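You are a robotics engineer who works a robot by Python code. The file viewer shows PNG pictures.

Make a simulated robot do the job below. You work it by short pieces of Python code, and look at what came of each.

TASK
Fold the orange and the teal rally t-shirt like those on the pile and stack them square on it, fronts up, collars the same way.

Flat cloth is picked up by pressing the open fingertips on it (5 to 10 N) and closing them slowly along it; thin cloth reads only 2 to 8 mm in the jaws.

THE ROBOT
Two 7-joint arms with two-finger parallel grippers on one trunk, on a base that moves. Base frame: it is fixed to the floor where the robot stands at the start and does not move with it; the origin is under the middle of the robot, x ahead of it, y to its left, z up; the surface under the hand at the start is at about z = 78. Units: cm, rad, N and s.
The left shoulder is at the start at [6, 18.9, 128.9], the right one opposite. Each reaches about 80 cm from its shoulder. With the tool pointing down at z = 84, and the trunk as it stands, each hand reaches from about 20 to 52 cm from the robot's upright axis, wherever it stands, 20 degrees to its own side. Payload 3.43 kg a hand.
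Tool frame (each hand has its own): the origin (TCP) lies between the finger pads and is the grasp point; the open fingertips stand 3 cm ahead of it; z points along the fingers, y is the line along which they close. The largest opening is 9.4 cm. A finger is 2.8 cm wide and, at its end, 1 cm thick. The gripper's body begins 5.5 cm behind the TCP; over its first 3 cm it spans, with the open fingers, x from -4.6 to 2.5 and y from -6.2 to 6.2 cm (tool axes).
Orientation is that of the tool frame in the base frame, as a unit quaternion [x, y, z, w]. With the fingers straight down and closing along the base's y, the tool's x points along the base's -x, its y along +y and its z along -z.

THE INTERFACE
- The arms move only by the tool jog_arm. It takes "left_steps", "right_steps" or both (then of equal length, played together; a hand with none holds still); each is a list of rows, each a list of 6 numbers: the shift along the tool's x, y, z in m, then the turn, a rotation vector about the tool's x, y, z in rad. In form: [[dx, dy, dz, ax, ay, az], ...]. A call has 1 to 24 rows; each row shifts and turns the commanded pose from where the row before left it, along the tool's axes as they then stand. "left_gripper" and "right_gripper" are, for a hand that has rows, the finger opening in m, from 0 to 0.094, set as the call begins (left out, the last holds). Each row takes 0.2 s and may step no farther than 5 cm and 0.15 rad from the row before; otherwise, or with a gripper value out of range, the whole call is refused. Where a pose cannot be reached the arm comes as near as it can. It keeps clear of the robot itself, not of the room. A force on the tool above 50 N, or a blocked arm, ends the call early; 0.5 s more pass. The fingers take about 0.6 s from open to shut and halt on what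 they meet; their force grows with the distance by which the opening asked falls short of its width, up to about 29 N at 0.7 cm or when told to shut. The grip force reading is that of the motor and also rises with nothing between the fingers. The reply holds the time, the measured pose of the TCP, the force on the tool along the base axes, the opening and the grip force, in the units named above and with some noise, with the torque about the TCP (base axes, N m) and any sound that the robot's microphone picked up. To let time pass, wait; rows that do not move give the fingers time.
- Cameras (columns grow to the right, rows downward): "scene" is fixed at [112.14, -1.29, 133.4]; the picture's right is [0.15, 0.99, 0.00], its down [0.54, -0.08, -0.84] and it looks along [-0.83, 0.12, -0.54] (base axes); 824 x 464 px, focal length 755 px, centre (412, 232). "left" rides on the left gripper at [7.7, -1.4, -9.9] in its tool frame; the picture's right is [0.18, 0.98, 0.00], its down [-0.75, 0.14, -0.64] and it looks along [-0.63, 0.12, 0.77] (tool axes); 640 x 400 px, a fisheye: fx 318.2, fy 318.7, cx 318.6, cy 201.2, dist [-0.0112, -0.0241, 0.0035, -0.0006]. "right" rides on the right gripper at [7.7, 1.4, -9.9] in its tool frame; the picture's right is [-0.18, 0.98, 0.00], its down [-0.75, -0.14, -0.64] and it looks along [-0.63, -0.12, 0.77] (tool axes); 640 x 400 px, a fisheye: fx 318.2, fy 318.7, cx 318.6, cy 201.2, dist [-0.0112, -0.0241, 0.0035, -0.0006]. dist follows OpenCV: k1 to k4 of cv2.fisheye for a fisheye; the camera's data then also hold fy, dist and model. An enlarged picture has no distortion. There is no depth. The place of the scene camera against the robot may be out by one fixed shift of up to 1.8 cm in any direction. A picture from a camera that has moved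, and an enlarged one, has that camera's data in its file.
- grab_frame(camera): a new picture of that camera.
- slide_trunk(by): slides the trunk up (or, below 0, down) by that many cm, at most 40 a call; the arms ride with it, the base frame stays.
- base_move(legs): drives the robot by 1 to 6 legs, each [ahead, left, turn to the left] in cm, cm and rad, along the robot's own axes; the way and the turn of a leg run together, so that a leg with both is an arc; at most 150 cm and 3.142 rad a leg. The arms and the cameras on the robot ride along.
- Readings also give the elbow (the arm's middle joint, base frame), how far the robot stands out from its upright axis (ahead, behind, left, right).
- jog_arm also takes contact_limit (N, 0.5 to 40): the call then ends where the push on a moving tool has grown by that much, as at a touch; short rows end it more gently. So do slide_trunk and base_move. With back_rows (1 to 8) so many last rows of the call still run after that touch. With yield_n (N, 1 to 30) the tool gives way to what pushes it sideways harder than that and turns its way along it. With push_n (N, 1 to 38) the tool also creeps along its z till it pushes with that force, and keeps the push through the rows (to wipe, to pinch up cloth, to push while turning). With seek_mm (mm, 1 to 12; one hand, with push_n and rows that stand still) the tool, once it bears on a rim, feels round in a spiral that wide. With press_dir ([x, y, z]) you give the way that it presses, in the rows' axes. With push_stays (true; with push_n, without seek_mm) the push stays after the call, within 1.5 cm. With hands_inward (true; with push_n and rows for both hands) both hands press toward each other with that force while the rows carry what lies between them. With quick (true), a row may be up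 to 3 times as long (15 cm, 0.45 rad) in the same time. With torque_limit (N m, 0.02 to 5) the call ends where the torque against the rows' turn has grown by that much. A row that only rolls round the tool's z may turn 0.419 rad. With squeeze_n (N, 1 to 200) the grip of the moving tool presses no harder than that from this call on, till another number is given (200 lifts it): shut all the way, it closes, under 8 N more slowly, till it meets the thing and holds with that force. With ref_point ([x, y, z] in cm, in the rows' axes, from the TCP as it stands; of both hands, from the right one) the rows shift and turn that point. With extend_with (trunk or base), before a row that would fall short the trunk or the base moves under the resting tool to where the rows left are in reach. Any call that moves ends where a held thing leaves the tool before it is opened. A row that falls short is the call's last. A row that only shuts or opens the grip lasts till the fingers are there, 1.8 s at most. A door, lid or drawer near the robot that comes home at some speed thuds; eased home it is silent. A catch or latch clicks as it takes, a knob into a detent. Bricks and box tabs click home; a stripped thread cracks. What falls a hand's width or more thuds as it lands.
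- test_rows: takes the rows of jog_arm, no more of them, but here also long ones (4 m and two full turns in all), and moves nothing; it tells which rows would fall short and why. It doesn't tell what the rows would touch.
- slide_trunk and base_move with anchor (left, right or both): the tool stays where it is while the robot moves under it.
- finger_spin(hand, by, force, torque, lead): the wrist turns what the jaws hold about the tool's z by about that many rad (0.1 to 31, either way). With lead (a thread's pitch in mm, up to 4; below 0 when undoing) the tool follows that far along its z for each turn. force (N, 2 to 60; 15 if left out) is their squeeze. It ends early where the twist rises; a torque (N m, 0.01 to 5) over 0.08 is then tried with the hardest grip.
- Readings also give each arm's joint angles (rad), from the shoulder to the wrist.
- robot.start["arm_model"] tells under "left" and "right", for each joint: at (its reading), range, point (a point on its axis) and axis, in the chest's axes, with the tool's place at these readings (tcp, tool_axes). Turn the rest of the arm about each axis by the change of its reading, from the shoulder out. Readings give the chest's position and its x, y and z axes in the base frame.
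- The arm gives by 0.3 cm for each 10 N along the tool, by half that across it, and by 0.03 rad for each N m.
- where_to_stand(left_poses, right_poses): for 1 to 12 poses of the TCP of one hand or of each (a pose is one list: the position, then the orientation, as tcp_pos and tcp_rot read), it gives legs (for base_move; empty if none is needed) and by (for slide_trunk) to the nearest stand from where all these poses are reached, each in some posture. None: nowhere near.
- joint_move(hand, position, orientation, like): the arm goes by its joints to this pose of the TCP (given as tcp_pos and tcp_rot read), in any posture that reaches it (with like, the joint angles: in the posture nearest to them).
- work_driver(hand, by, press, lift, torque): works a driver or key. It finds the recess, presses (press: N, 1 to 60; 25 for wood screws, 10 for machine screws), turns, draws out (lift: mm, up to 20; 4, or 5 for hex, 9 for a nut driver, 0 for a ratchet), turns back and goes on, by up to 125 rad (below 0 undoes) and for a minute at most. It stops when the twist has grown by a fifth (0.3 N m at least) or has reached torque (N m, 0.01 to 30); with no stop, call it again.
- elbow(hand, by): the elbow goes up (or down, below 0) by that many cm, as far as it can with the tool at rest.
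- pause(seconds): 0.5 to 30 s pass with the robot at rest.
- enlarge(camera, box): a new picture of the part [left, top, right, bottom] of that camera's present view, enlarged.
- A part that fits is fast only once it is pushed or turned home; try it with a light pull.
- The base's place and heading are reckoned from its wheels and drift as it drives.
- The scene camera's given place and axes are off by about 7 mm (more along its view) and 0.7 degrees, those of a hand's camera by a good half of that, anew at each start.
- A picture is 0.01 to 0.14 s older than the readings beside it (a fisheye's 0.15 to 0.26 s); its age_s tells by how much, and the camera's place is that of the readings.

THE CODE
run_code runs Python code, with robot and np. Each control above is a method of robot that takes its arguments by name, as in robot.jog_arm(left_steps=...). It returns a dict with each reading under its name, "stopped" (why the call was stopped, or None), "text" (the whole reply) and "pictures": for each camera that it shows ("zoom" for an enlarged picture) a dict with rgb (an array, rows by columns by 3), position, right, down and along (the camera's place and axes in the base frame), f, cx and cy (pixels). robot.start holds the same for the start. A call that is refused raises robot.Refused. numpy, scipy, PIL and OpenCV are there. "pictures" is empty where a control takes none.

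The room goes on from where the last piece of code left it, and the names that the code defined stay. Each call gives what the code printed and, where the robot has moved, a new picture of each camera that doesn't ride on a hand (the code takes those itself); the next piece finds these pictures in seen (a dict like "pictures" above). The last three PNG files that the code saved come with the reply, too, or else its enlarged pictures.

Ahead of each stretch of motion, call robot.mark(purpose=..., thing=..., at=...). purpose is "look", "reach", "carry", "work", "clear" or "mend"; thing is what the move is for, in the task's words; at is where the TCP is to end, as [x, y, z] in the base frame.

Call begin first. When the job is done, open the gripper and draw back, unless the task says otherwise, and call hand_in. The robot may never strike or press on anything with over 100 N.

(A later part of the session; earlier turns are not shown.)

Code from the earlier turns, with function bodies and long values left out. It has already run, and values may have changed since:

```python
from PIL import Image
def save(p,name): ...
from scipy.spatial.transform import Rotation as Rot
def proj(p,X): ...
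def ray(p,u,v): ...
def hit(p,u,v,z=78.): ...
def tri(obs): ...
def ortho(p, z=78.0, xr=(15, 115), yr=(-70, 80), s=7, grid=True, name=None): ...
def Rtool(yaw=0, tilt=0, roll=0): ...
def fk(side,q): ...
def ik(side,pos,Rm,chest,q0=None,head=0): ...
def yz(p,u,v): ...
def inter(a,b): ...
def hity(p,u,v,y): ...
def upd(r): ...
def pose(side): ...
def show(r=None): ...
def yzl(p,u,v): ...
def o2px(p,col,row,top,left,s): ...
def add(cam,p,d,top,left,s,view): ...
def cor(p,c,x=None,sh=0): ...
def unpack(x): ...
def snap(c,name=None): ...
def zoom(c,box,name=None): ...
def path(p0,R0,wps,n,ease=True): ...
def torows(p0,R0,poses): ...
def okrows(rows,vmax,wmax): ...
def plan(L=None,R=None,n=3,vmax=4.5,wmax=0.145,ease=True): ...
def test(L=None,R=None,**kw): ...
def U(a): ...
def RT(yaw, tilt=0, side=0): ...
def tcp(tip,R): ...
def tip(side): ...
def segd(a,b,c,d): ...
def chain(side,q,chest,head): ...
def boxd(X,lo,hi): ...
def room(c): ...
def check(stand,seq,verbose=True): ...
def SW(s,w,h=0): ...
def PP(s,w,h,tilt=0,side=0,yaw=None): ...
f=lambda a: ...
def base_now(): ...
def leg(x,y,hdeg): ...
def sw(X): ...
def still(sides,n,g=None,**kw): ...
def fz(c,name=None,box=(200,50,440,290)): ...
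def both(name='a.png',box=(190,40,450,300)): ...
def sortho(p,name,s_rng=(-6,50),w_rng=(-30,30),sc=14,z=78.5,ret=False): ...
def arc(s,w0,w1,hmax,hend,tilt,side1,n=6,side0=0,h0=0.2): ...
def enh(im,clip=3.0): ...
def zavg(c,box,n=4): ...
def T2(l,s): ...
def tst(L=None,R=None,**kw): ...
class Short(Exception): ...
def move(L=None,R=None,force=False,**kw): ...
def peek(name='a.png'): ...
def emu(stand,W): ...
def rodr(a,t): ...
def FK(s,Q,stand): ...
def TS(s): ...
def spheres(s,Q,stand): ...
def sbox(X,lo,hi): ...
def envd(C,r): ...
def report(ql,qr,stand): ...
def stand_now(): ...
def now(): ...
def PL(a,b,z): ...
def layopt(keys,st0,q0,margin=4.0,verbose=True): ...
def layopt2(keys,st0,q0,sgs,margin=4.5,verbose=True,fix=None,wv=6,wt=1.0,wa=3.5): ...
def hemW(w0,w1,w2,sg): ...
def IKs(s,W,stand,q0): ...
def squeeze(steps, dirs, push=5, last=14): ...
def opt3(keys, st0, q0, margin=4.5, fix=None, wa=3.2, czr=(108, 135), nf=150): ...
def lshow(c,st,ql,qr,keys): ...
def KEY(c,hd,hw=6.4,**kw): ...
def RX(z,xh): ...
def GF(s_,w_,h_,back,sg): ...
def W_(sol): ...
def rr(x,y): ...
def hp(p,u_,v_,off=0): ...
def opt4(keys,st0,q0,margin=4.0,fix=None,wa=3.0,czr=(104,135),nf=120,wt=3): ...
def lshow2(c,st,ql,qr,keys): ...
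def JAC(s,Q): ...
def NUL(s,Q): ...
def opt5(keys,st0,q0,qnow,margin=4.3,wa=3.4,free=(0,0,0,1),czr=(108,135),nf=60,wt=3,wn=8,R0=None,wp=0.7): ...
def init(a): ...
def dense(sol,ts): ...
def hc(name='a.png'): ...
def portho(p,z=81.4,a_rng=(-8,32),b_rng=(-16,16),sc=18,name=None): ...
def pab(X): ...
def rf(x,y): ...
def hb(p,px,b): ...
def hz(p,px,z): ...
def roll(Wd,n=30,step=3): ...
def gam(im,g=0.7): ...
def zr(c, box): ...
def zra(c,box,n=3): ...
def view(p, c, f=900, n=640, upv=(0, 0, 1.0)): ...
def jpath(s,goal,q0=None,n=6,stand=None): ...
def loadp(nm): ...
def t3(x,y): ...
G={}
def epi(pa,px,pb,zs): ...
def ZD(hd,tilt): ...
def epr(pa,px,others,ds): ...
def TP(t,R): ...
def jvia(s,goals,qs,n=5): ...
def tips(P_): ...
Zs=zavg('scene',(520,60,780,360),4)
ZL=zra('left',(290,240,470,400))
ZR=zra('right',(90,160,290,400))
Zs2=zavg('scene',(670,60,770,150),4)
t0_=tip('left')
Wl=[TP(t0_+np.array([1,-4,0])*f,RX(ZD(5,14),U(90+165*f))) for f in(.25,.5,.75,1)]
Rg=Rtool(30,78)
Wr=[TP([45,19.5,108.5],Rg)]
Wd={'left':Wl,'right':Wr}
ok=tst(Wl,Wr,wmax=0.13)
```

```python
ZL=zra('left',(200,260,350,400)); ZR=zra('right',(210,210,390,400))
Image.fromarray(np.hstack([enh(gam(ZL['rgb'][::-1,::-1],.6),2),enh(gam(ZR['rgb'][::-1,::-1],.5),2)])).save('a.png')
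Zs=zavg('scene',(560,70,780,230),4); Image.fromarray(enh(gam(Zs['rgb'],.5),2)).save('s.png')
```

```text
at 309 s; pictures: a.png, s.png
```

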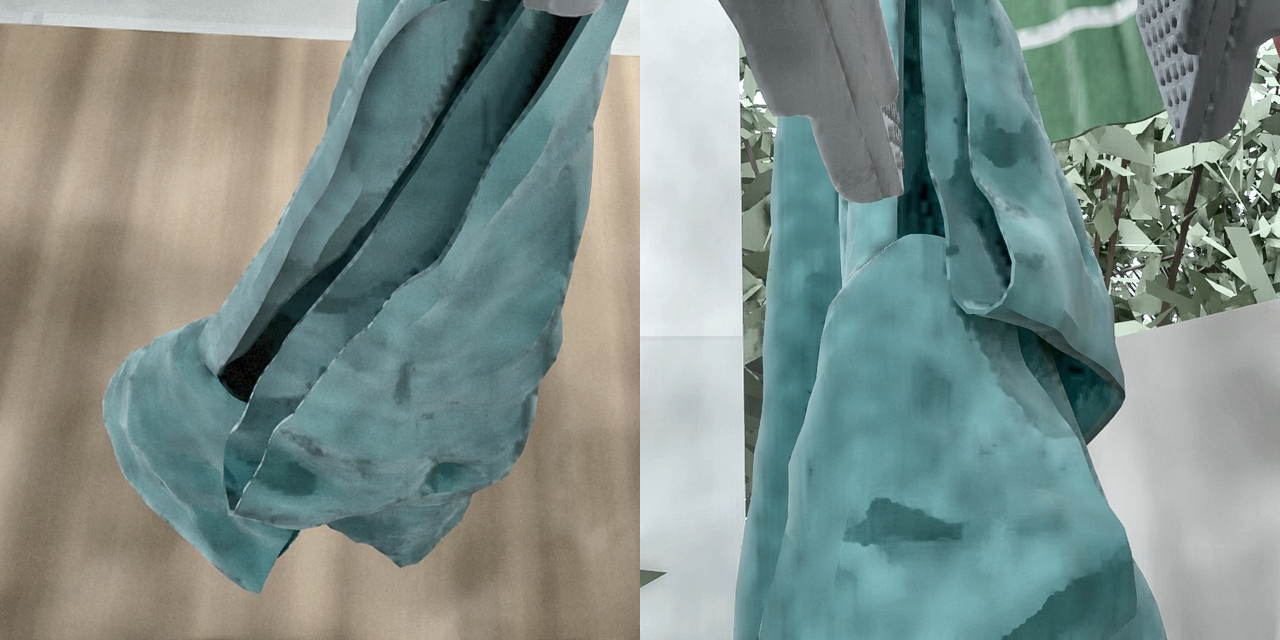

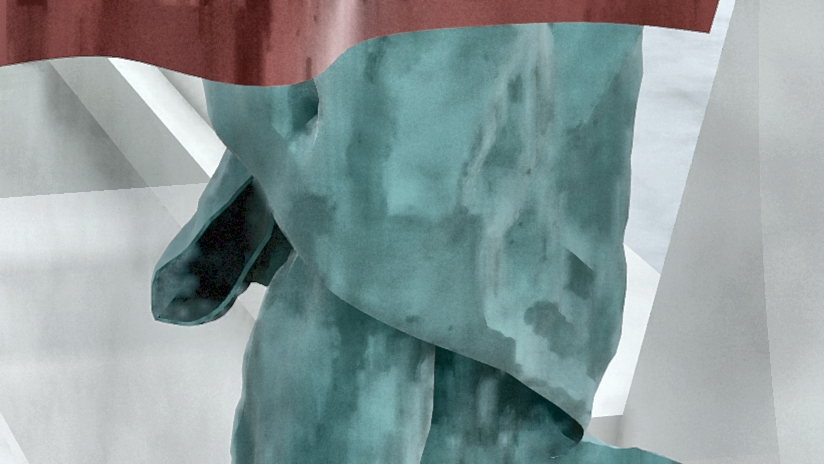

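```python
def curve3(pa,ca,pb,cb):
    # for each point of polyline ca (rotated px in pa) find the best match on polyline cb
    cb=np.array(cb,float); tb=np.linspace(0,len(cb)-1,200); cb=np.c_[np.interp(tb,np.arange(len(cb)),cb[:,0]),np.interp(tb,np.arange(len(cb)),cb[:,1])]
    for a in ca:
        rs=[tri([(pa,*rr(*a)),(pb,*rr(*b))]) for b in cb]; i=int(np.argmin([r_[1][0] for r_ in rs])); print('  ',a,cb[i].round(),rs[i][0].round(1),round(rs[i][1][0],2))
print('corner',tri([(ZL,*rr(235,512)),(ZR,*rr(340,312))]))
print('inner'); curve3(ZR,[(312,298),(305,240),(287,160),(280,60)],ZL,[(233,512),(224,470),(230,440),(255,385),(300,320),(390,210),(480,60)])
print('outer'); curve3(ZR,[(365,295),(373,265),(332,175),(315,60)],ZL,[(236,512),(258,470),(275,430),(330,360),(400,290),(440,258),(490,160)])
print('seam'); curve3(ZR,[(380,325),(430,355),(480,400)],ZL,[(236,514),(280,528),(325,523),(400,510),(470,490),(510,470),(540,390)])
print('sleevetop',tri([(ZL,*rr(245,398)),(ZR,*rr(285,235))]),tri([(ZL,*rr(220,375)),(ZR,*rr(255,240))]))
print('cuff',tri([(ZL,*rr(260,592)),(Zs,153,315)]))
print(tip('right'))
```

```text
corner (array([ 53.2323638 ,  25.28733418, 106.12781719]), [np.float64(0.659428959850382), np.float64(0.6594289598503823)])
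inner
   (312, 298) [242. 414.] [ 53.5  27.1 106.8] 0.01
   (305, 240) [249. 399.] [ 53.6  27.1 108.4] 0.01
   (287, 160) [281. 347.] [ 54.3  27.8 111.2] 0.0
   (280, 60) [317. 299.] [ 54.9  28.  114.8] 0.0
outer
   (365, 295) [259. 468.] [ 54.1  25.7 106.6] 0.0
   (373, 265) [250. 485.] [ 53.9  25.2 107.3] 0.0
   (332, 175) [298. 401.] [ 54.9  26.6 110.4] 0.0
   (315, 60) [363. 327.] [ 56.1  27.3 114.9] 0.0
seam
   (380, 325) [236. 514.] [ 53.5  24.9 105.7] 0.17
   (430, 355) [278. 528.] [ 54.9  24.4 104.8] 0.0
   (480, 400) [397. 511.] [ 58.6  24.9 103.5] 0.0
sleevetop (array([ 53.37853279,  27.31908667, 108.62265062]), [np.float64(0.2426514291146515), np.float64(0.24265142911464904)]) (array([ 52.64271078,  27.90240585, 108.56039189]), [np.float64(0.20092698728792316), np.float64(0.2009269872879291)])
cuff (array([ 54.7649038 ,  23.33786795, 100.00857129]), [np.float64(0.03270422296537459), np.float64(0.03270422296537871)])
[ 44.93716401  19.58783898 108.35454024]
at 309 s; pictures: none, as the robot has not moved
```

```python
def onray(p,px,X):
    d=ray(p,*px); o=np.array(p['position']); return o+d*((np.array(X)-o)@d)
gap=onray(ZR,rr(280,195),[53.3,27.5,109.6]); print(gap.round(2),onray(ZR,rr(340,312),[53.3,25.3,106.1]).round(2),onray(ZR,rr(285,235),[53.3,27.3,108.5]).round(2))
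Rg=Rtool(28,78); z=Rg.apply([0,0,1.]); y=Rg.apply([0,1.,0]); op=4.0
g0=gap-y*(op/2+0.5)
ZRa=ZR
r=move(None,[TP(g0-3.2*z,Rg)],gr=op,vmax=2)
ZR=zra('right',(210,170,400,360)); ZL=zra('left',(190,260,350,400))
Image.fromarray(np.hstack([enh(gam(ZL['rgb'][::-1,::-1],.6),2),enh(gam(ZR['rgb'][::-1,::-1],.5),2)])).save('a.png')
```

```text
[ 53.22  27.51 109.82] [ 52.94  25.88 106.2 ] [ 53.16  27.46 108.64]
left [ 55.25  28.03 134.86] z [ 0.24  0.02 -0.97] y [-0.94  0.26 -0.23] F [-0.2, 0.1, -0.2] gap 0.26 g 22.2 elb [25.81, 35.0, 165.4] q [-0.23  0.38  0.1   1.59 -0.12  0.84  1.68]
right [ 49.06  22.51 111.2 ] z [ 0.86  0.46 -0.21] y [-0.47  0.88  0.  ] F [-0.1, 0.9, 0.0] gap 3.95 g 0.1 elb [29.49, 12.3, 143.09] q [-0.5   0.67  1.17  1.36 -0.06 -1.43 -0.  ]
base [2.91, 21.44, -0.076] chest [3.04, 21.42, 137.86] t 310.5
err {'right': (array([0.02, 0.05, 0.09]), 0.002)}
at 310 s; pictures: scene, a.png
```

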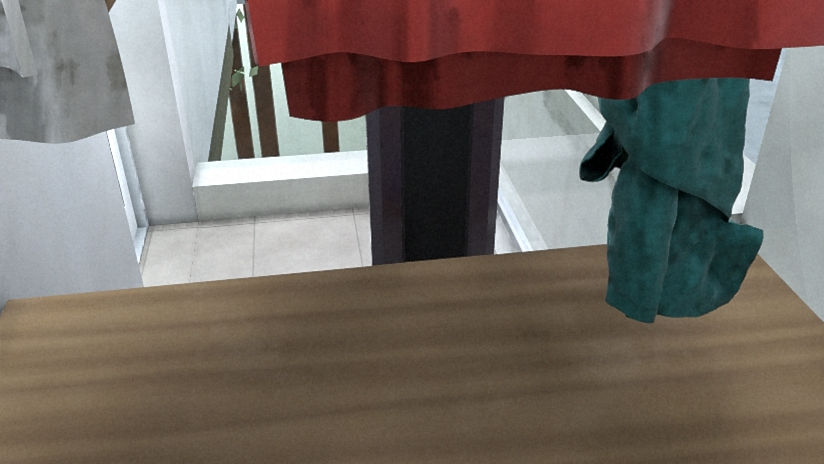

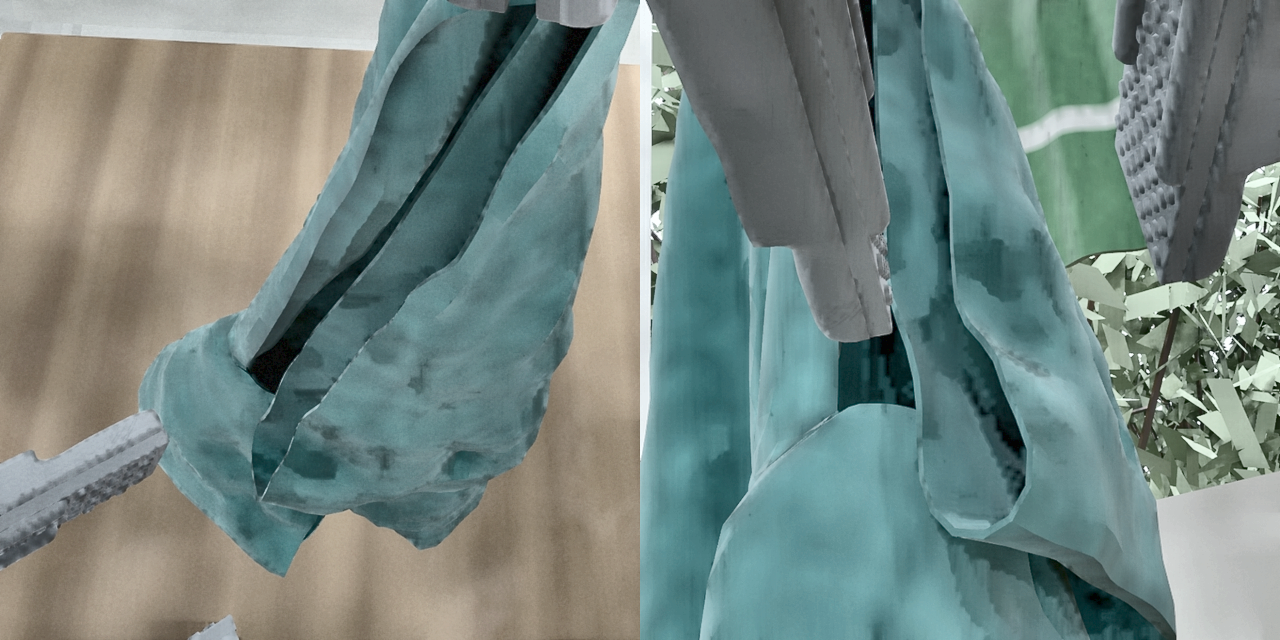

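```python
p_,R_=pose('right'); t_=tip('right')
for nm,(a,b) in dict(corner=((330,536),(338,313)),slvtop=((240,403),(285,234)),bulge=((388,470),(374,263)),inner=((277,410),(305,238)),body=((197,412),(257,240)),kink=((315,303),(331,170))).items():
    X,e=tri([(ZR,*rr(*a)),(ZRa,*rr(*b))]); print(nm,X.round(1),np.round(e,2),'tool',R_.inv().apply(X-t_).round(2))
for nm,a in dict(in1=(258,325),in2=(245,200),body=(198,350)).items():
    for d in (3,4,5):
        o=np.array(ZR['position']); dd=ray(ZR,*rr(*a)); zt=R_.apply([0,0,1.]); X=o+dd*((t_+d*zt-o)@zt)/(dd@zt); print(nm,R_.inv().apply(X-t_).round(2),end=' ')
    print()
```

```text
corner [ 55.2  27.3 106.5] [0.01 0.01] tool [3.   1.34 5.5 ]
slvtop [ 58.2  30.8 109.9] [0.01 0.01] tool [-1.25  3.02  8.93]
bulge [ 54.   25.3 107.3] [0.12 0.12] tool [2.66 0.13 3.31]
inner [ 55.5  28.3 109. ] [0.02 0.02] tool [0.42 2.05 5.71]
body [ 57.8  31.8 109.9] [0.02 0.02] tool [-1.3   4.05  9.12]
kink [ 55.9  27.3 111. ] [0.04 0.04] tool [-1.49  0.95  5.17]
in1 [-0.15  2.08  3.  ] in1 [-0.66  2.13  4.  ] in1 [-1.17  2.19  5.  ] 
in2 [-2.94  2.06  3.  ] in2 [-3.62  2.11  4.  ] in2 [-4.3   2.16  5.  ] 
body [0.13 3.2  3.  ] body [-0.36  3.32  4.  ] body [-0.85  3.44  5.  ]
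at 310 s; pictures: none, as the robot has not moved
```

```python
t1=t_+R_.apply([-0.25,0.25,1.8]); t2=t_+R_.apply([-0.25,0.15,3.8]); t3_=t_+R_.apply([-0.15,-0.2,5.6])
robot.mark(purpose='reach',thing='second hem corner of the teal t-shirt',at=[float(a) for a in tcp(t3_,R_)])
r=move(None,[TP(t1,R_),TP(t2,R_),TP(t3_,R_)],vmax=0.9)
ZR=zra('right',(210,120,430,340)); ZL=zra('left',(190,260,350,400))
Image.fromarray(np.hstack([enh(gam(ZL['rgb'][::-1,::-1],.6),2),enh(gam(ZR['rgb'][::-1,::-1],.5),2)])).save('a.png')
```

```text
left [ 55.26  28.02 134.86] z [ 0.24  0.02 -0.97] y [-0.94  0.26 -0.23] F [-0.2, 0.0, -0.2] gap 0.26 g 22.0 elb [25.81, 35.0, 165.4] q [-0.23  0.38  0.1   1.59 -0.12  0.84  1.68]
right [ 54.05  24.9  110.07] z [ 0.86  0.46 -0.21] y [-0.47  0.88  0.  ] F [0.0, 1.0, -0.1] gap 3.95 g 0.0 elb [30.9, 13.0, 141.47] q [-0.5   0.81  1.05  1.2  -0.06 -1.28  0.01]
base [2.9, 21.44, -0.076] chest [3.06, 21.41, 137.86] t 312.5
err {'right': (array([ 0.04, -0.03, -0.11]), 0.0)}
at 313 s; pictures: scene, a.png
```

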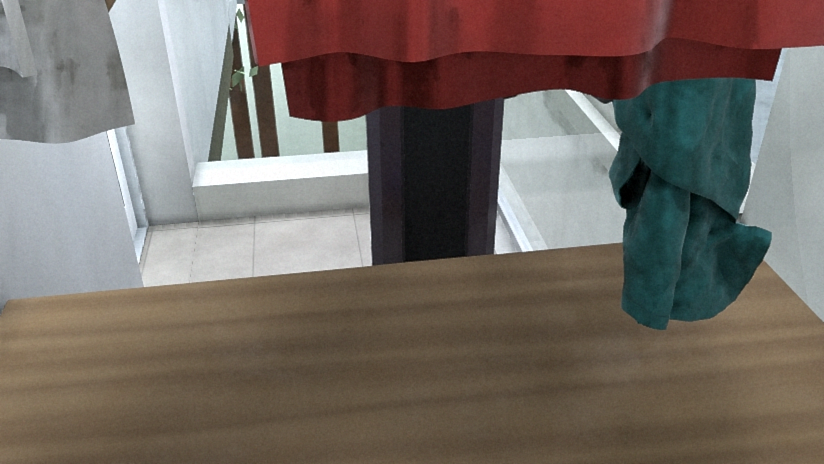

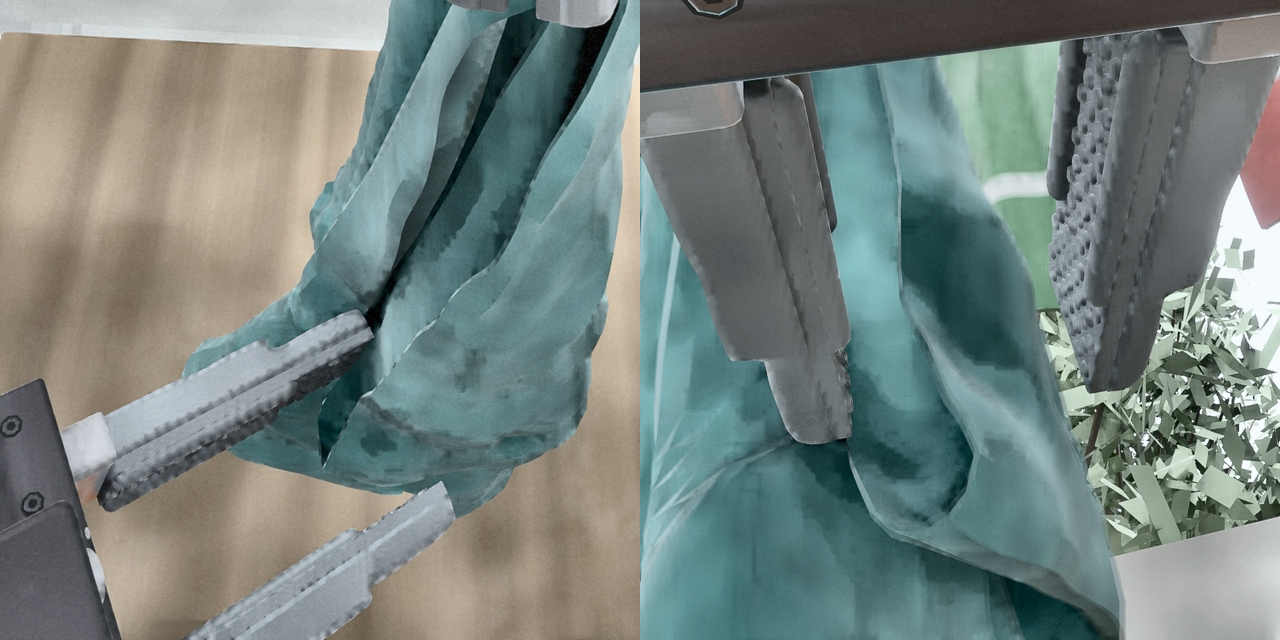

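```python
p_,R_=pose('right'); t_=tip('right')
R2=Rot.from_euler('z',-10,degrees=True)*R_
fin=t_+R_.apply([0,2.0,0])+R_.apply([0,2.6,-0.3])
r=move(None,[TP(fin-R2.apply([0,3.75,0]),R2)],gr=7.5,vmax=0.5,wmax=0.04,n=5)
ZR=zra('right',(170,120,430,380)); ZL=zra('left',(190,250,370,400))
Image.fromarray(np.hstack([enh(gam(ZL['rgb'][::-1,::-1],.6),2),enh(gam(ZR['rgb'][::-1,::-1],.5),2)])).save('a.png')
```

```text
left [ 55.22  28.07 134.86] z [ 0.24  0.02 -0.97] y [-0.94  0.26 -0.23] F [-0.3, 0.1, -0.2] gap 0.26 g 22.6 elb [25.81, 35.0, 165.4] q [-0.23  0.38  0.1   1.59 -0.12  0.84  1.68]
right [ 52.6   25.73 110.2 ] z [ 0.93  0.3  -0.21] y [-0.31  0.95 -0.  ] F [0.2, 1.1, 0.0] gap 7.46 g 0.1 elb [28.8, 16.39, 141.59] q [-0.66  0.8   1.06  1.22  0.28 -1.29 -0.02]
base [2.91, 21.44, -0.076] chest [3.02, 21.45, 137.86] t 314.9
err {'right': (array([0.01, 0.  , 0.07]), 0.005)}
at 316 s; pictures: scene, a.png
```

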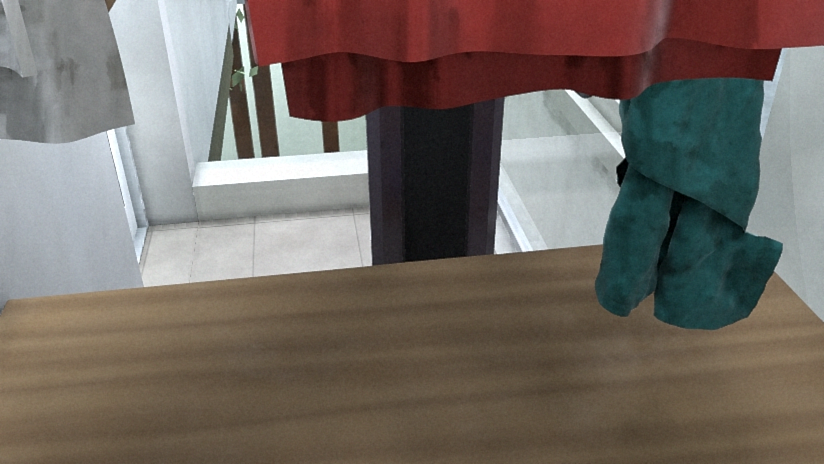

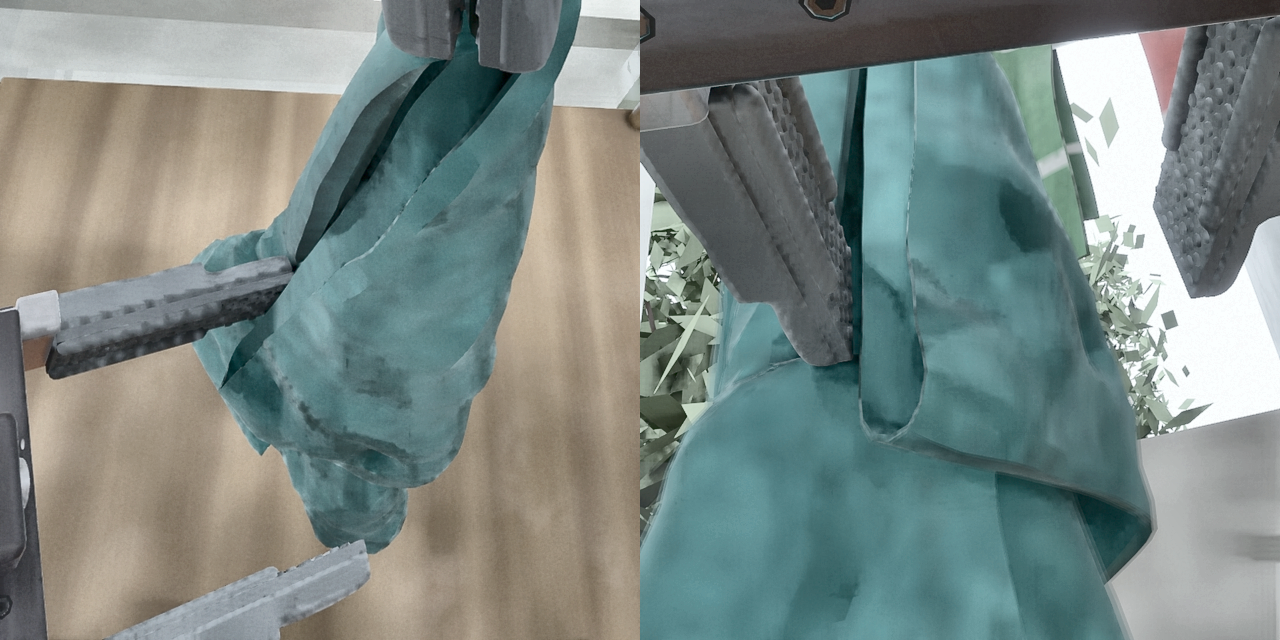

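```python
p_,R_=pose('right'); t_=tip('right')
r=move(None,[TP(t_+4.0*U(26)+[0,0,-0.4],R_)],vmax=0.8,n=5)
def two(bl=(190,230,390,400),br=(170,120,430,380)):
    global ZL,ZR
    ZR=zra('right',br); ZL=zra('left',bl)
    Image.fromarray(np.hstack([enh(gam(ZL['rgb'][::-1,::-1],.6),2),enh(gam(ZR['rgb'][::-1,::-1],.5),2)])).save('a.png')
two()
```

```text
left [ 55.22  28.06 134.86] z [ 0.24  0.02 -0.97] y [-0.94  0.26 -0.23] F [-0.1, 0.1, -0.3] gap 0.26 g 22.3 elb [25.81, 35.0, 165.4] q [-0.23  0.38  0.1   1.59 -0.12  0.84  1.68]
right [ 56.13  27.55 109.82] z [ 0.93  0.3  -0.21] y [-0.31  0.95  0.  ] F [-0.2, 1.0, 0.0] gap 7.46 g 0.0 elb [29.81, 16.71, 140.5] q [-0.65  0.89  0.96  1.1   0.28 -1.18 -0.05]
base [2.91, 21.44, -0.076] chest [3.04, 21.44, 137.86] t 318.1
err {'right': (array([-0.07,  0.07,  0.02]), 0.003)}
at 319 s; pictures: scene, a.png
```

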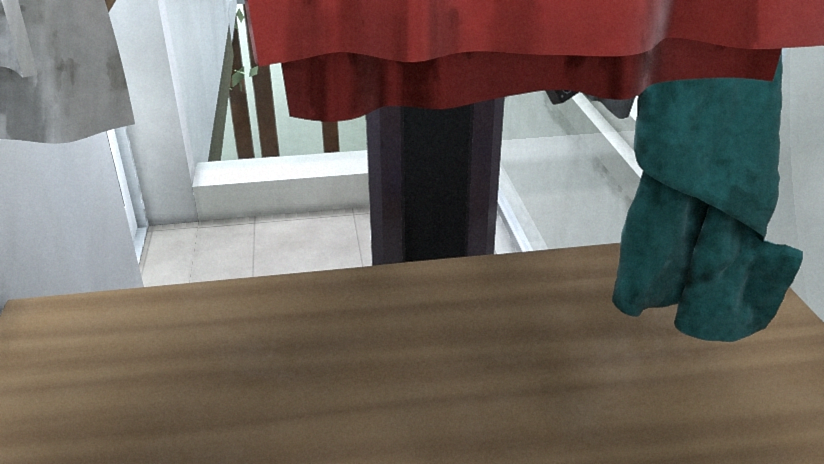

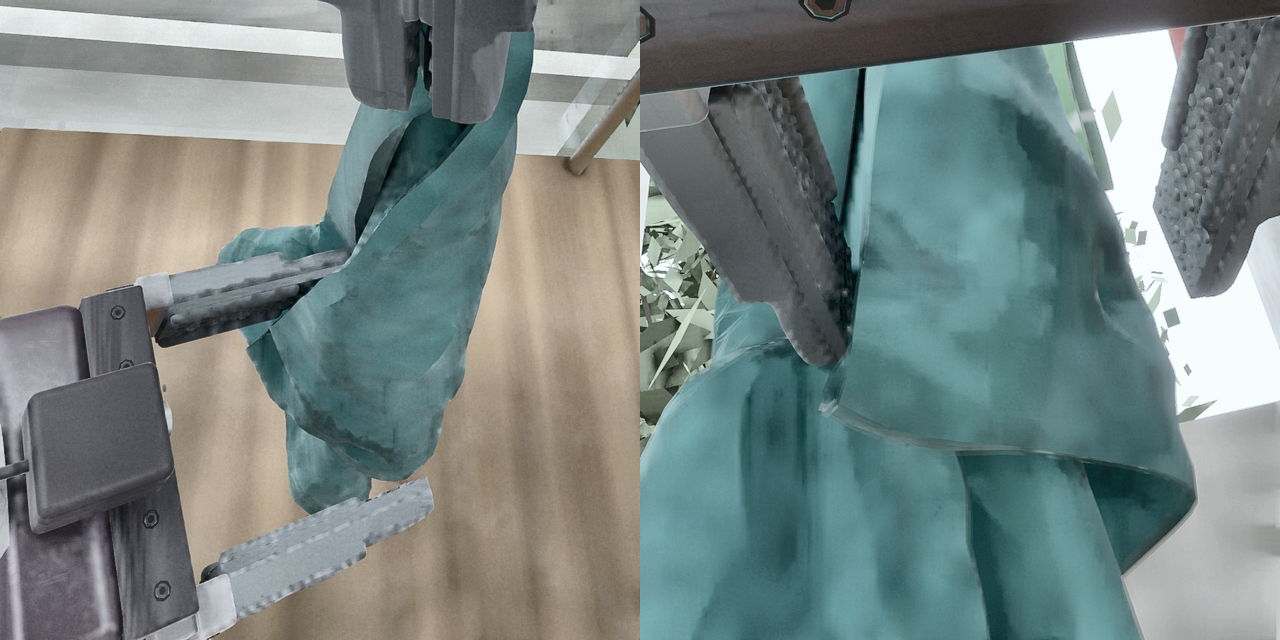

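```python
p_,R_=pose('right'); t_=tip('right'); Rl=pose('left')[1]
robot.mark(purpose='mend',thing='second hem corner of the teal t-shirt',at=[40,3,92])
Wr=[TP([47,23.5,111],R_),TP([42,14,103],Rtool(15,68)),TP([42,3,90],Rtool(12,55))]
Wl=[TP([56,30,126],Rl),TP([56,29,120],Rl),TP([56,23,113],Rl),TP([56,15,108],Rl),TP([56,7,105.5],Rl)]
Q=roll({'left':Wl,'right':Wr},24,4); print(tst(Wl,Wr))
A_,B_=tips(path(*pose('left'),Wl,12)),tips(path(*pose('right'),Wr,12)); print(np.c_[A_,B_].round(0))
```

```text
left ikerr 0.0 [-0.62  1.16  0.17  1.04 -0.29  0.62  2.23]
right ikerr 0.0 [ 0.13  1.2   1.22  1.11 -0.34 -1.31 -0.15]
L glass 10.0 table 17.8 | R table 17.8 shelf 26.1 |  arms 14.3
L glass 10.0 table 17.8 | R table 17.8 shelf 26.4 |  arms 12.5
L glass 10.0 table 17.8 | R table 17.8 shelf 24.1 |  arms 11.4
L glass 10.0 table 17.8 | R table 17.8 shelf 20.6 |  arms 10.7
L glass 10.0 shelf 17.3 | R shelf 14.1 table 16.7 |  arms 10.8
L glass 10.0 shelf 11.0 | R shelf 9.0 table 12.8 |  arms 11.4
(True, 'every row is in reach')
[[ 56.  29. 130.  57.  28. 110.]
 [ 56.  30. 128.  54.  27. 111.]
 [ 56.  30. 125.  50.  26. 111.]
 [ 56.  29. 121.  47.  24. 111.]
 [ 56.  28. 117.  45.  21. 110.]
 [ 56.  24. 114.  43.  18. 107.]
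 [ 56.  21. 112.  42.  14. 103.]
 [ 56.  18. 109.  42.  11. 100.]
 [ 56.  14. 108.  42.   8.  97.]
 [ 56.  11. 107.  42.   6.  94.]
 [ 56.   9. 106.  42.   4.  92.]
 [ 56.   7. 106.  42.   3.  90.]]
at 319 s; pictures: scene
```

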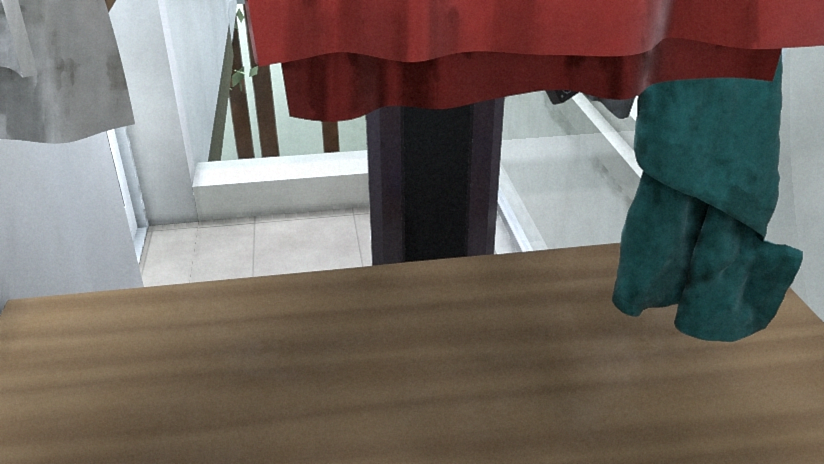

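```python
r=move(None,[TP([47,23.5,110.5],R_)],gr=5,vmax=2.5)
upd(robot.pause(seconds=0.8))
two((190,250,370,400),(170,160,430,400))
```

```text
left [ 55.21  28.04 134.86] z [ 0.24  0.02 -0.97] y [-0.94  0.26 -0.23] F [-0.3, 0.2, -0.2] gap 0.26 g 21.8 elb [25.81, 35.0, 165.4] q [-0.23  0.39  0.1   1.59 -0.12  0.84  1.68]
right [ 44.23  22.45 111.19] z [ 0.93  0.3  -0.21] y [-0.31  0.95 -0.  ] F [0.0, 1.3, 0.1] gap 5.02 g 0.0 elb [25.79, 16.81, 143.31] q [-0.74  0.62  1.24  1.44  0.35 -1.51  0.05]
base [2.91, 21.44, -0.076] chest [2.97, 21.43, 137.86] t 320.8
err {'right': (array([ 0.02, -0.15,  0.07]), 0.009)}
at 324 s; pictures: scene, a.png
```

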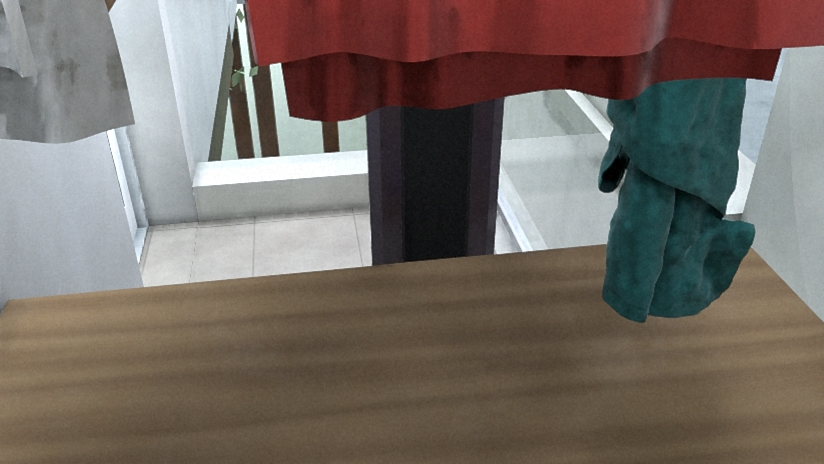

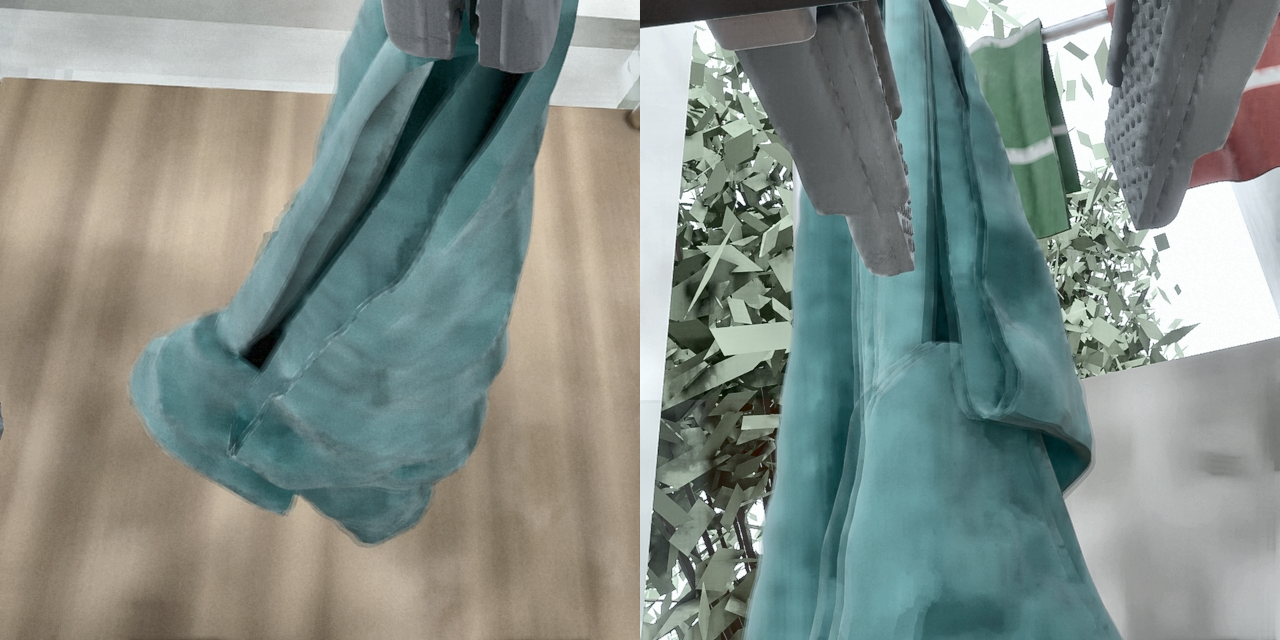

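```python
Wr=[TP([42,14,103],Rtool(15,68)),TP([42,4,90],Rtool(14,55))]
Wl=[TP([56,30,126],Rl),TP([56,29,120],Rl),TP([56,23,113],Rl),TP([56,15,108],Rl),TP([56,7,105.5],Rl)]
robot.mark(purpose='mend',thing='second hem corner of the teal t-shirt',at=[float(a) for a in Wl[-1][0]])
r=move(Wl,Wr,vmax=2.6); now()
P=hc()
```

```text
left [ 55.31   6.72 108.38] z [ 0.24  0.02 -0.97] y [-0.94  0.26 -0.23] F [-0.2, 0.0, 0.1] gap 0.26 g 21.5 elb [33.62, 20.3, 145.5] q [-0.62  1.13  0.2   1.03 -0.29  0.62  2.23]
right [39.64  3.53 91.56] z [ 0.8   0.2  -0.57] y [-0.24  0.97  0.  ] F [0.0, 0.7, -0.1] gap 5.02 g 0.0 elb [29.89, -1.6, 130.08] q [ 0.1   1.18  1.23  1.11 -0.35 -1.32 -0.15]
base [2.91, 21.44, -0.076] chest [3.04, 21.22, 137.84] t 329.0
err {'left': (array([ 0.03, -0.23, -0.03]), 0.002), 'right': (array([ 0.02,  0.12, -0.16]), 0.007)}
L glass 10.2 shelf 10.7 | R shelf 9.5 table 13.0 |  arms 10.8
at 329 s; pictures: scene, a.png
```

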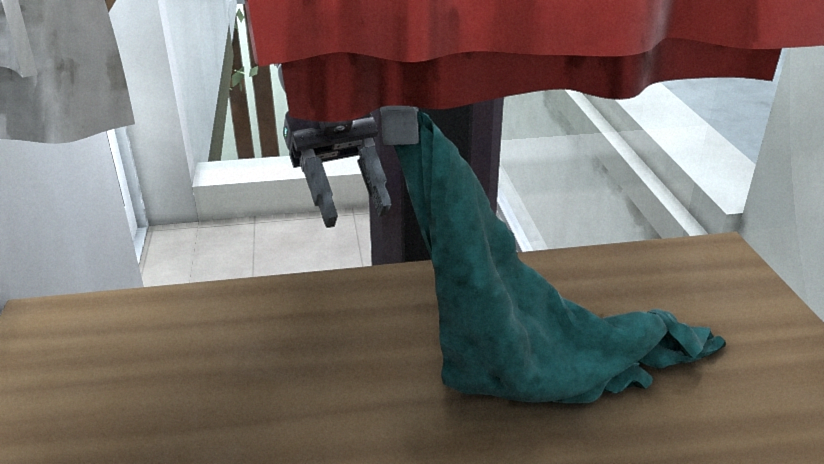

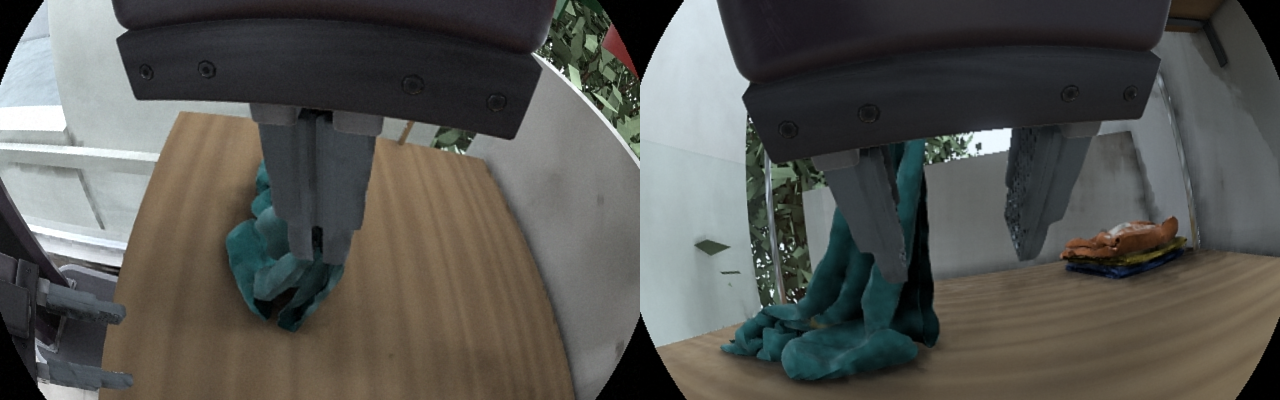

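```python
two((220,220,360,360),(190,240,340,390))
Zs=zavg('scene',(390,220,620,420),4); Image.fromarray(enh(gam(Zs['rgb'],.5),2)).save('s.png')
```

```text
at 329 s; pictures: a.png, s.png
```

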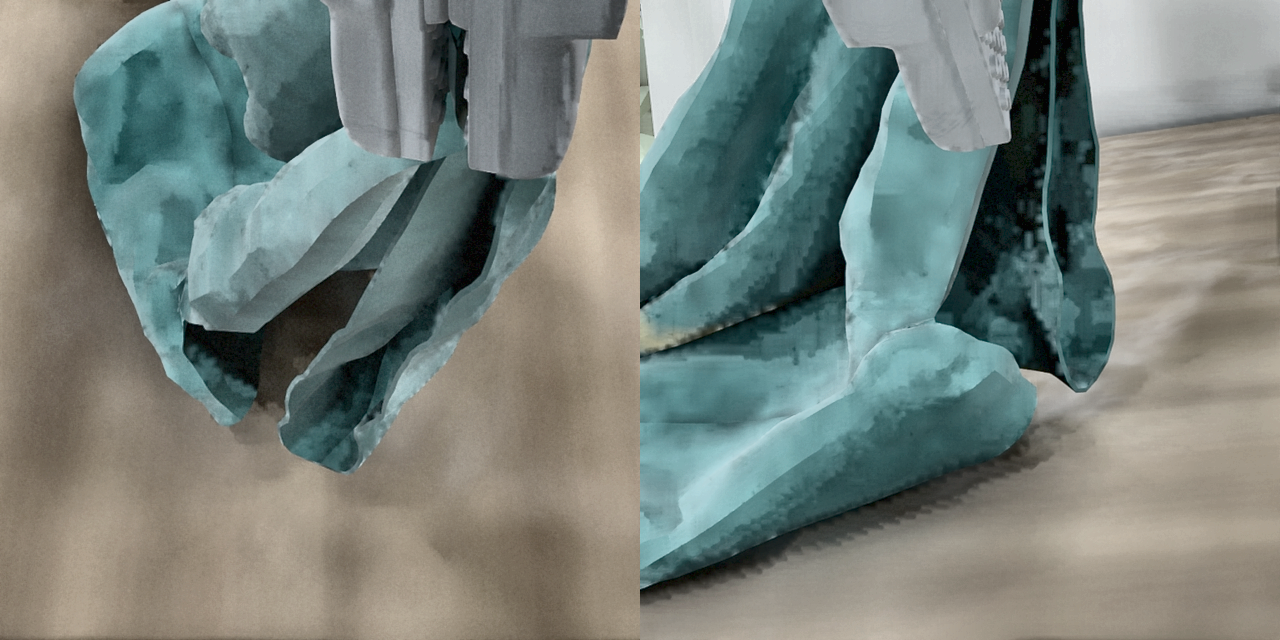

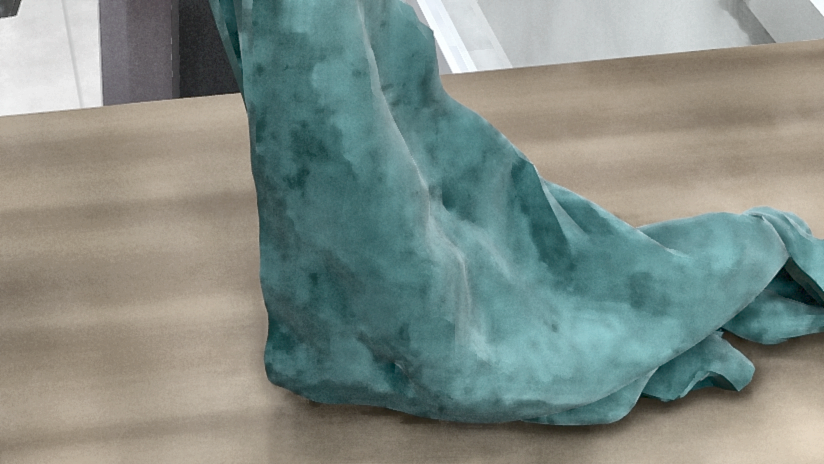

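```python
print('corner',tri([(ZL,*rr(310,462)),(ZR,*rr(440,391))]),tri([(Zs,275,385),(ZR,*rr(440,391))]))
print('inner'); curve3(ZR,[(422,360),(420,300),(410,230),(412,100)],ZL,[(290,450),(280,435),(287,390),(310,365),(345,325),(375,270),(440,165)])
print('outer'); curve3(ZR,[(468,360),(474,300),(457,230),(450,60)],ZL,[(350,470),(355,440),(380,415),(385,360),(440,310),(480,275),(505,180)])
d=ray(Zs,320,403)
print('seam via scene z=80,79',[hit(Zs,*p,z).round(1) for p,z in(((275,385),80),((320,403),79.8),((390,410),79.3),((470,422),79))])
print('cuff',tri([(ZL,*rr(235,425)),(ZR,*rr(392,410))]))
print('armpit',tri([(ZL,*rr(255,330)),(ZR,*rr(295,322))]))
print(tip('left'))
```

```text
corner (array([58.10071788, 11.17180613, 78.44510586]), [np.float64(0.4118090921847742), np.float64(0.41180909218477435)]) (array([57.19458718, 10.98361886, 78.78647301]), [np.float64(0.32235012058589724), np.float64(0.32235012058589485)])
inner
   (422, 360) [283. 414.] [57.2 11.7 79.8] 0.01
   (420, 300) [285. 401.] [57.  11.4 81.5] 0.0
   (410, 230) [303. 373.] [57.2 11.5 83.5] 0.0
   (412, 100) [332. 340.] [57.4 10.9 87.2] 0.0
outer
   (468, 360) [353. 450.] [59.4 11.  78.8] 0.0
   (474, 300) [354. 448.] [59.1 10.4 80.7] 0.0
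   (457, 230) [380. 412.] [59.5 10.7 82.8] 0.0
   (450, 60) [384. 369.] [58.5  9.9 88.1] 0.01
seam via scene z=80,79 [array([58.6, 10.4, 80. ]), array([59.8, 12.1, 79.8]), array([60.2, 15.1, 79.3]), array([61.1, 18.3, 79. ])]
cuff (array([55.77332878, 11.96039596, 79.00925519]), [np.float64(0.31816825623423156), np.float64(0.3181682562342419)])
armpit (array([55.91266637, 14.15162845, 81.53302556]), [np.float64(0.631258777516385), np.float64(0.6312587775163824)])
[ 56.0301282    6.77127826 105.46816451]
at 329 s; pictures: none, as the robot has not moved
```

```python
Rg=Rtool(55,50); zg=Rg.apply([0,0,1.]); T_=np.array([61.3,11.0,80.2])+2*U(60)
Wr=[TP([50,2,88],Rtool(35,52)),TP(T_-8*zg,Rg)]; Wl=[TP(tip('left')+[3.5,0,1.1],Rl)]
Q=roll({'left':Wl,'right':Wr},12,4); ok=tst(Wl,Wr); print(ok)
if ok[0]:
    robot.mark(purpose='reach',thing='second hem corner of the teal t-shirt',at=[float(a) for a in tcp(T_,Rg)])
    r=move(Wl,Wr,vmax=2.6,gr=5); now()
    two((200,220,380,380),(210,200,420,390))
```

```text
left ikerr 0.0 [-0.58  1.26  0.1   0.86 -0.24  0.75  2.12]
right ikerr 0.0 [ 0.15  1.81  0.29  0.62 -1.57 -0.78  0.57]
L glass 10.2 shelf 10.7 | R shelf 4.4 table 9.6 |  arms 14.3
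L glass 10.2 shelf 10.7 | R shelf 3.3 table 8.5 |  arms 13.0
L glass 10.2 shelf 10.7 | R shelf 6.0 table 7.2 |  arms 10.1
(True, 'every row is in reach')
left [ 58.8    6.91 109.53] z [ 0.24  0.02 -0.97] y [-0.94  0.26 -0.23] F [-0.3, -0.1, 0.2] gap 0.26 g 22.7 elb [34.89, 20.91, 143.91] q [-0.58  1.23  0.12  0.89 -0.24  0.74  2.13]
right [57.52  5.74 87.27] z [ 0.44  0.63 -0.64] y [-0.82  0.58  0.  ] F [0.1, 0.5, -0.2] gap 5.02 g 0.1 elb [34.51, -3.91, 124.4] q [ 0.15  1.76  0.32  0.65 -1.56 -0.78  0.55]
base [2.91, 21.44, -0.076] chest [3.13, 21.22, 137.86] t 332.1
err {'left': (array([-0.01,  0.19,  0.05]), 0.002), 'right': (array([ 0.05, -0.09, -0.  ]), 0.004)}
L glass 10.2 shelf 10.8 | R shelf 5.7 table 7.8 |  arms 10.0
at 332 s; pictures: scene, a.png
```

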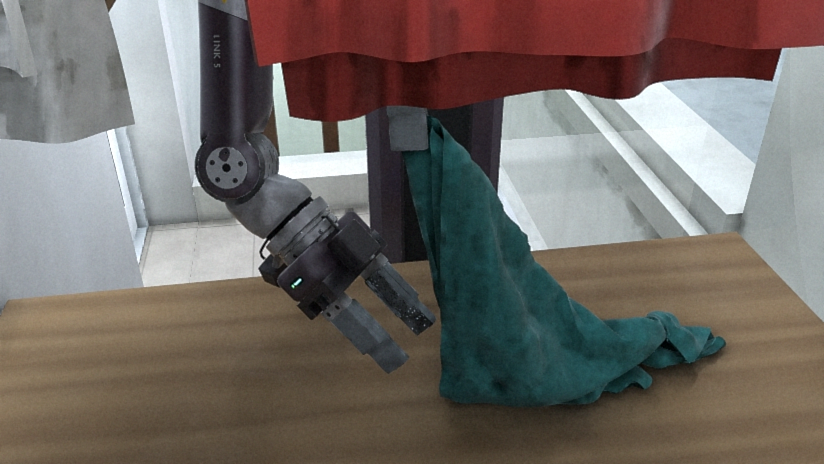

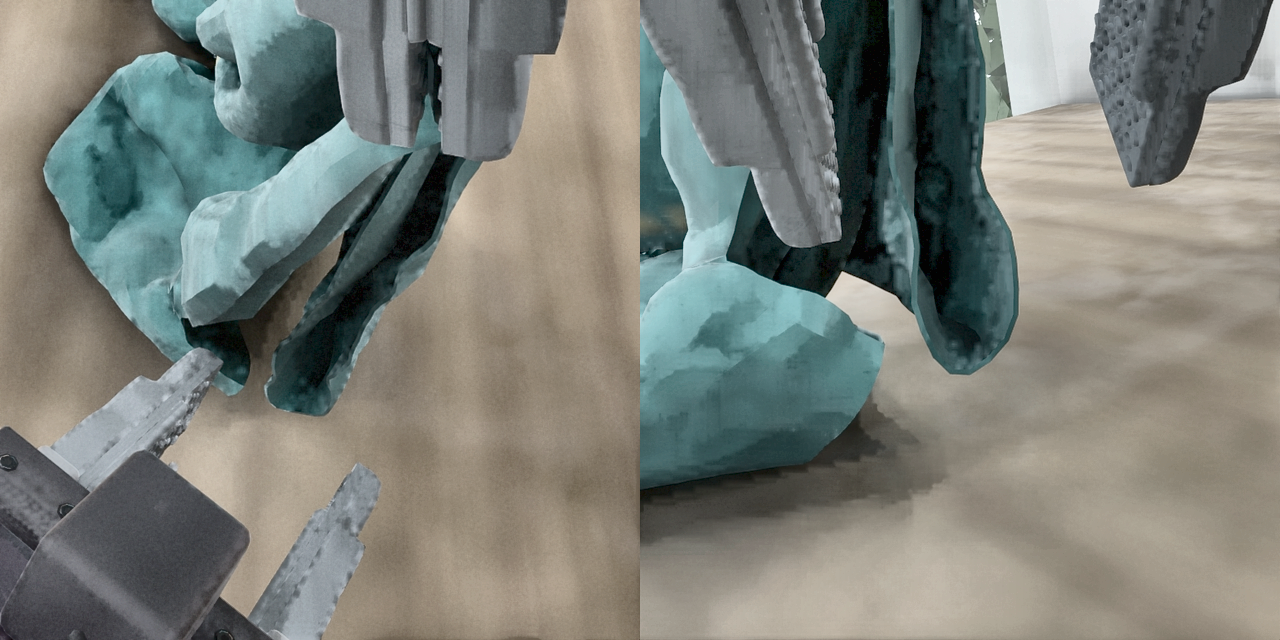

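```python
p_,R_=pose('right'); t_=tip('right')
Zs=zavg('scene',(360,300,520,430),4); Image.fromarray(enh(gam(Zs['rgb'],.5),2)).save('s.png')
for nm,o in dict(corner=[(ZL,*rr(300,412)),(ZR,*rr(322,374))],cuff=[(ZL,*rr(240,390)),(ZR,*rr(243,342))],inner=[(ZL,*rr(270,375)),(ZR,*rr(275,290))],outer=[(ZL,*rr(348,382)),(ZR,*rr(378,290))]).items():
    X,e=tri(o); G[nm]=X; print(nm,X.round(1),np.round(e,2),'tool',R_.inv().apply(onray(ZR,o[1][1:],X)-t_).round(2))
for s_ in(1,-1): X=t_+R_.apply([0,s_*3,0]); print((np.array([639,639])-proj(ZL,X[None])[0]).round(),proj(Zs,X[None]).round())
print(proj(Zs,G['corner'][None]).round())
```

```text
corner [60.4 10.  79.9] [0.6 0.6] tool [2.32 0.7  5.65]
cuff [58.2 10.1 81.4] [0.28 0.28] tool [1.95 2.23 3.8 ]
inner [59.3 10.4 82. ] [0.21 0.21] tool [0.89 1.45 4.03]
outer [62.3 10.5 81. ] [0.22 0.22] tool [ 0.49 -0.99  6.15]
[186. 370.] [[382. 111.]]
[335. 484.] [[284. 249.]]
[[430. 357.]]
at 332 s; pictures: s.png
```

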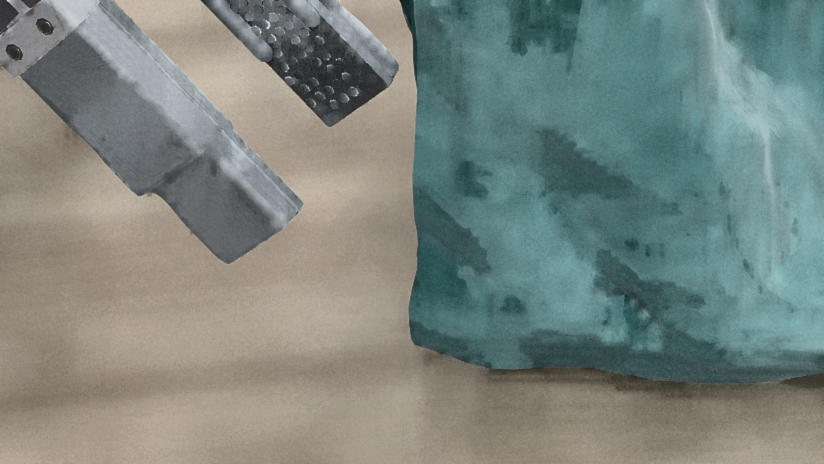

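```python
Rg=Rot.from_euler('z',6,degrees=True)*R_
r=move(None,[TP(t_+R_.apply([-0.1,-0.25,4]),R_),TP(t_+R_.apply([0.25,-0.2,7.9]),Rg)],vmax=1.6)
two((200,220,380,380),(210,120,430,340))
```

```text
Traceback (most recent call last):
  File "code172", line 2, in <module>
    r=move(None,[TP(t_+R_.apply([-0.1,-0.25,4]),R_),TP(t_+R_.apply([0.25,-0.2,7.9]),Rg)],vmax=1.6)
  File "code60", line 13, in move
    if not ok and not force: raise Short(t)
                             ^^^^^^^^^^^^^^
Short: right hand would fall short: row 4, 5, 6, 7 (row 4: the arm would meet the robot's body; short by 1.2 cm and 0.017 rad; the last pose is in reach with the trunk moved by -15.0 cm; with extend_with the robot looks for a place from which the rows are in reach)
at 332 s; pictures: scene
```

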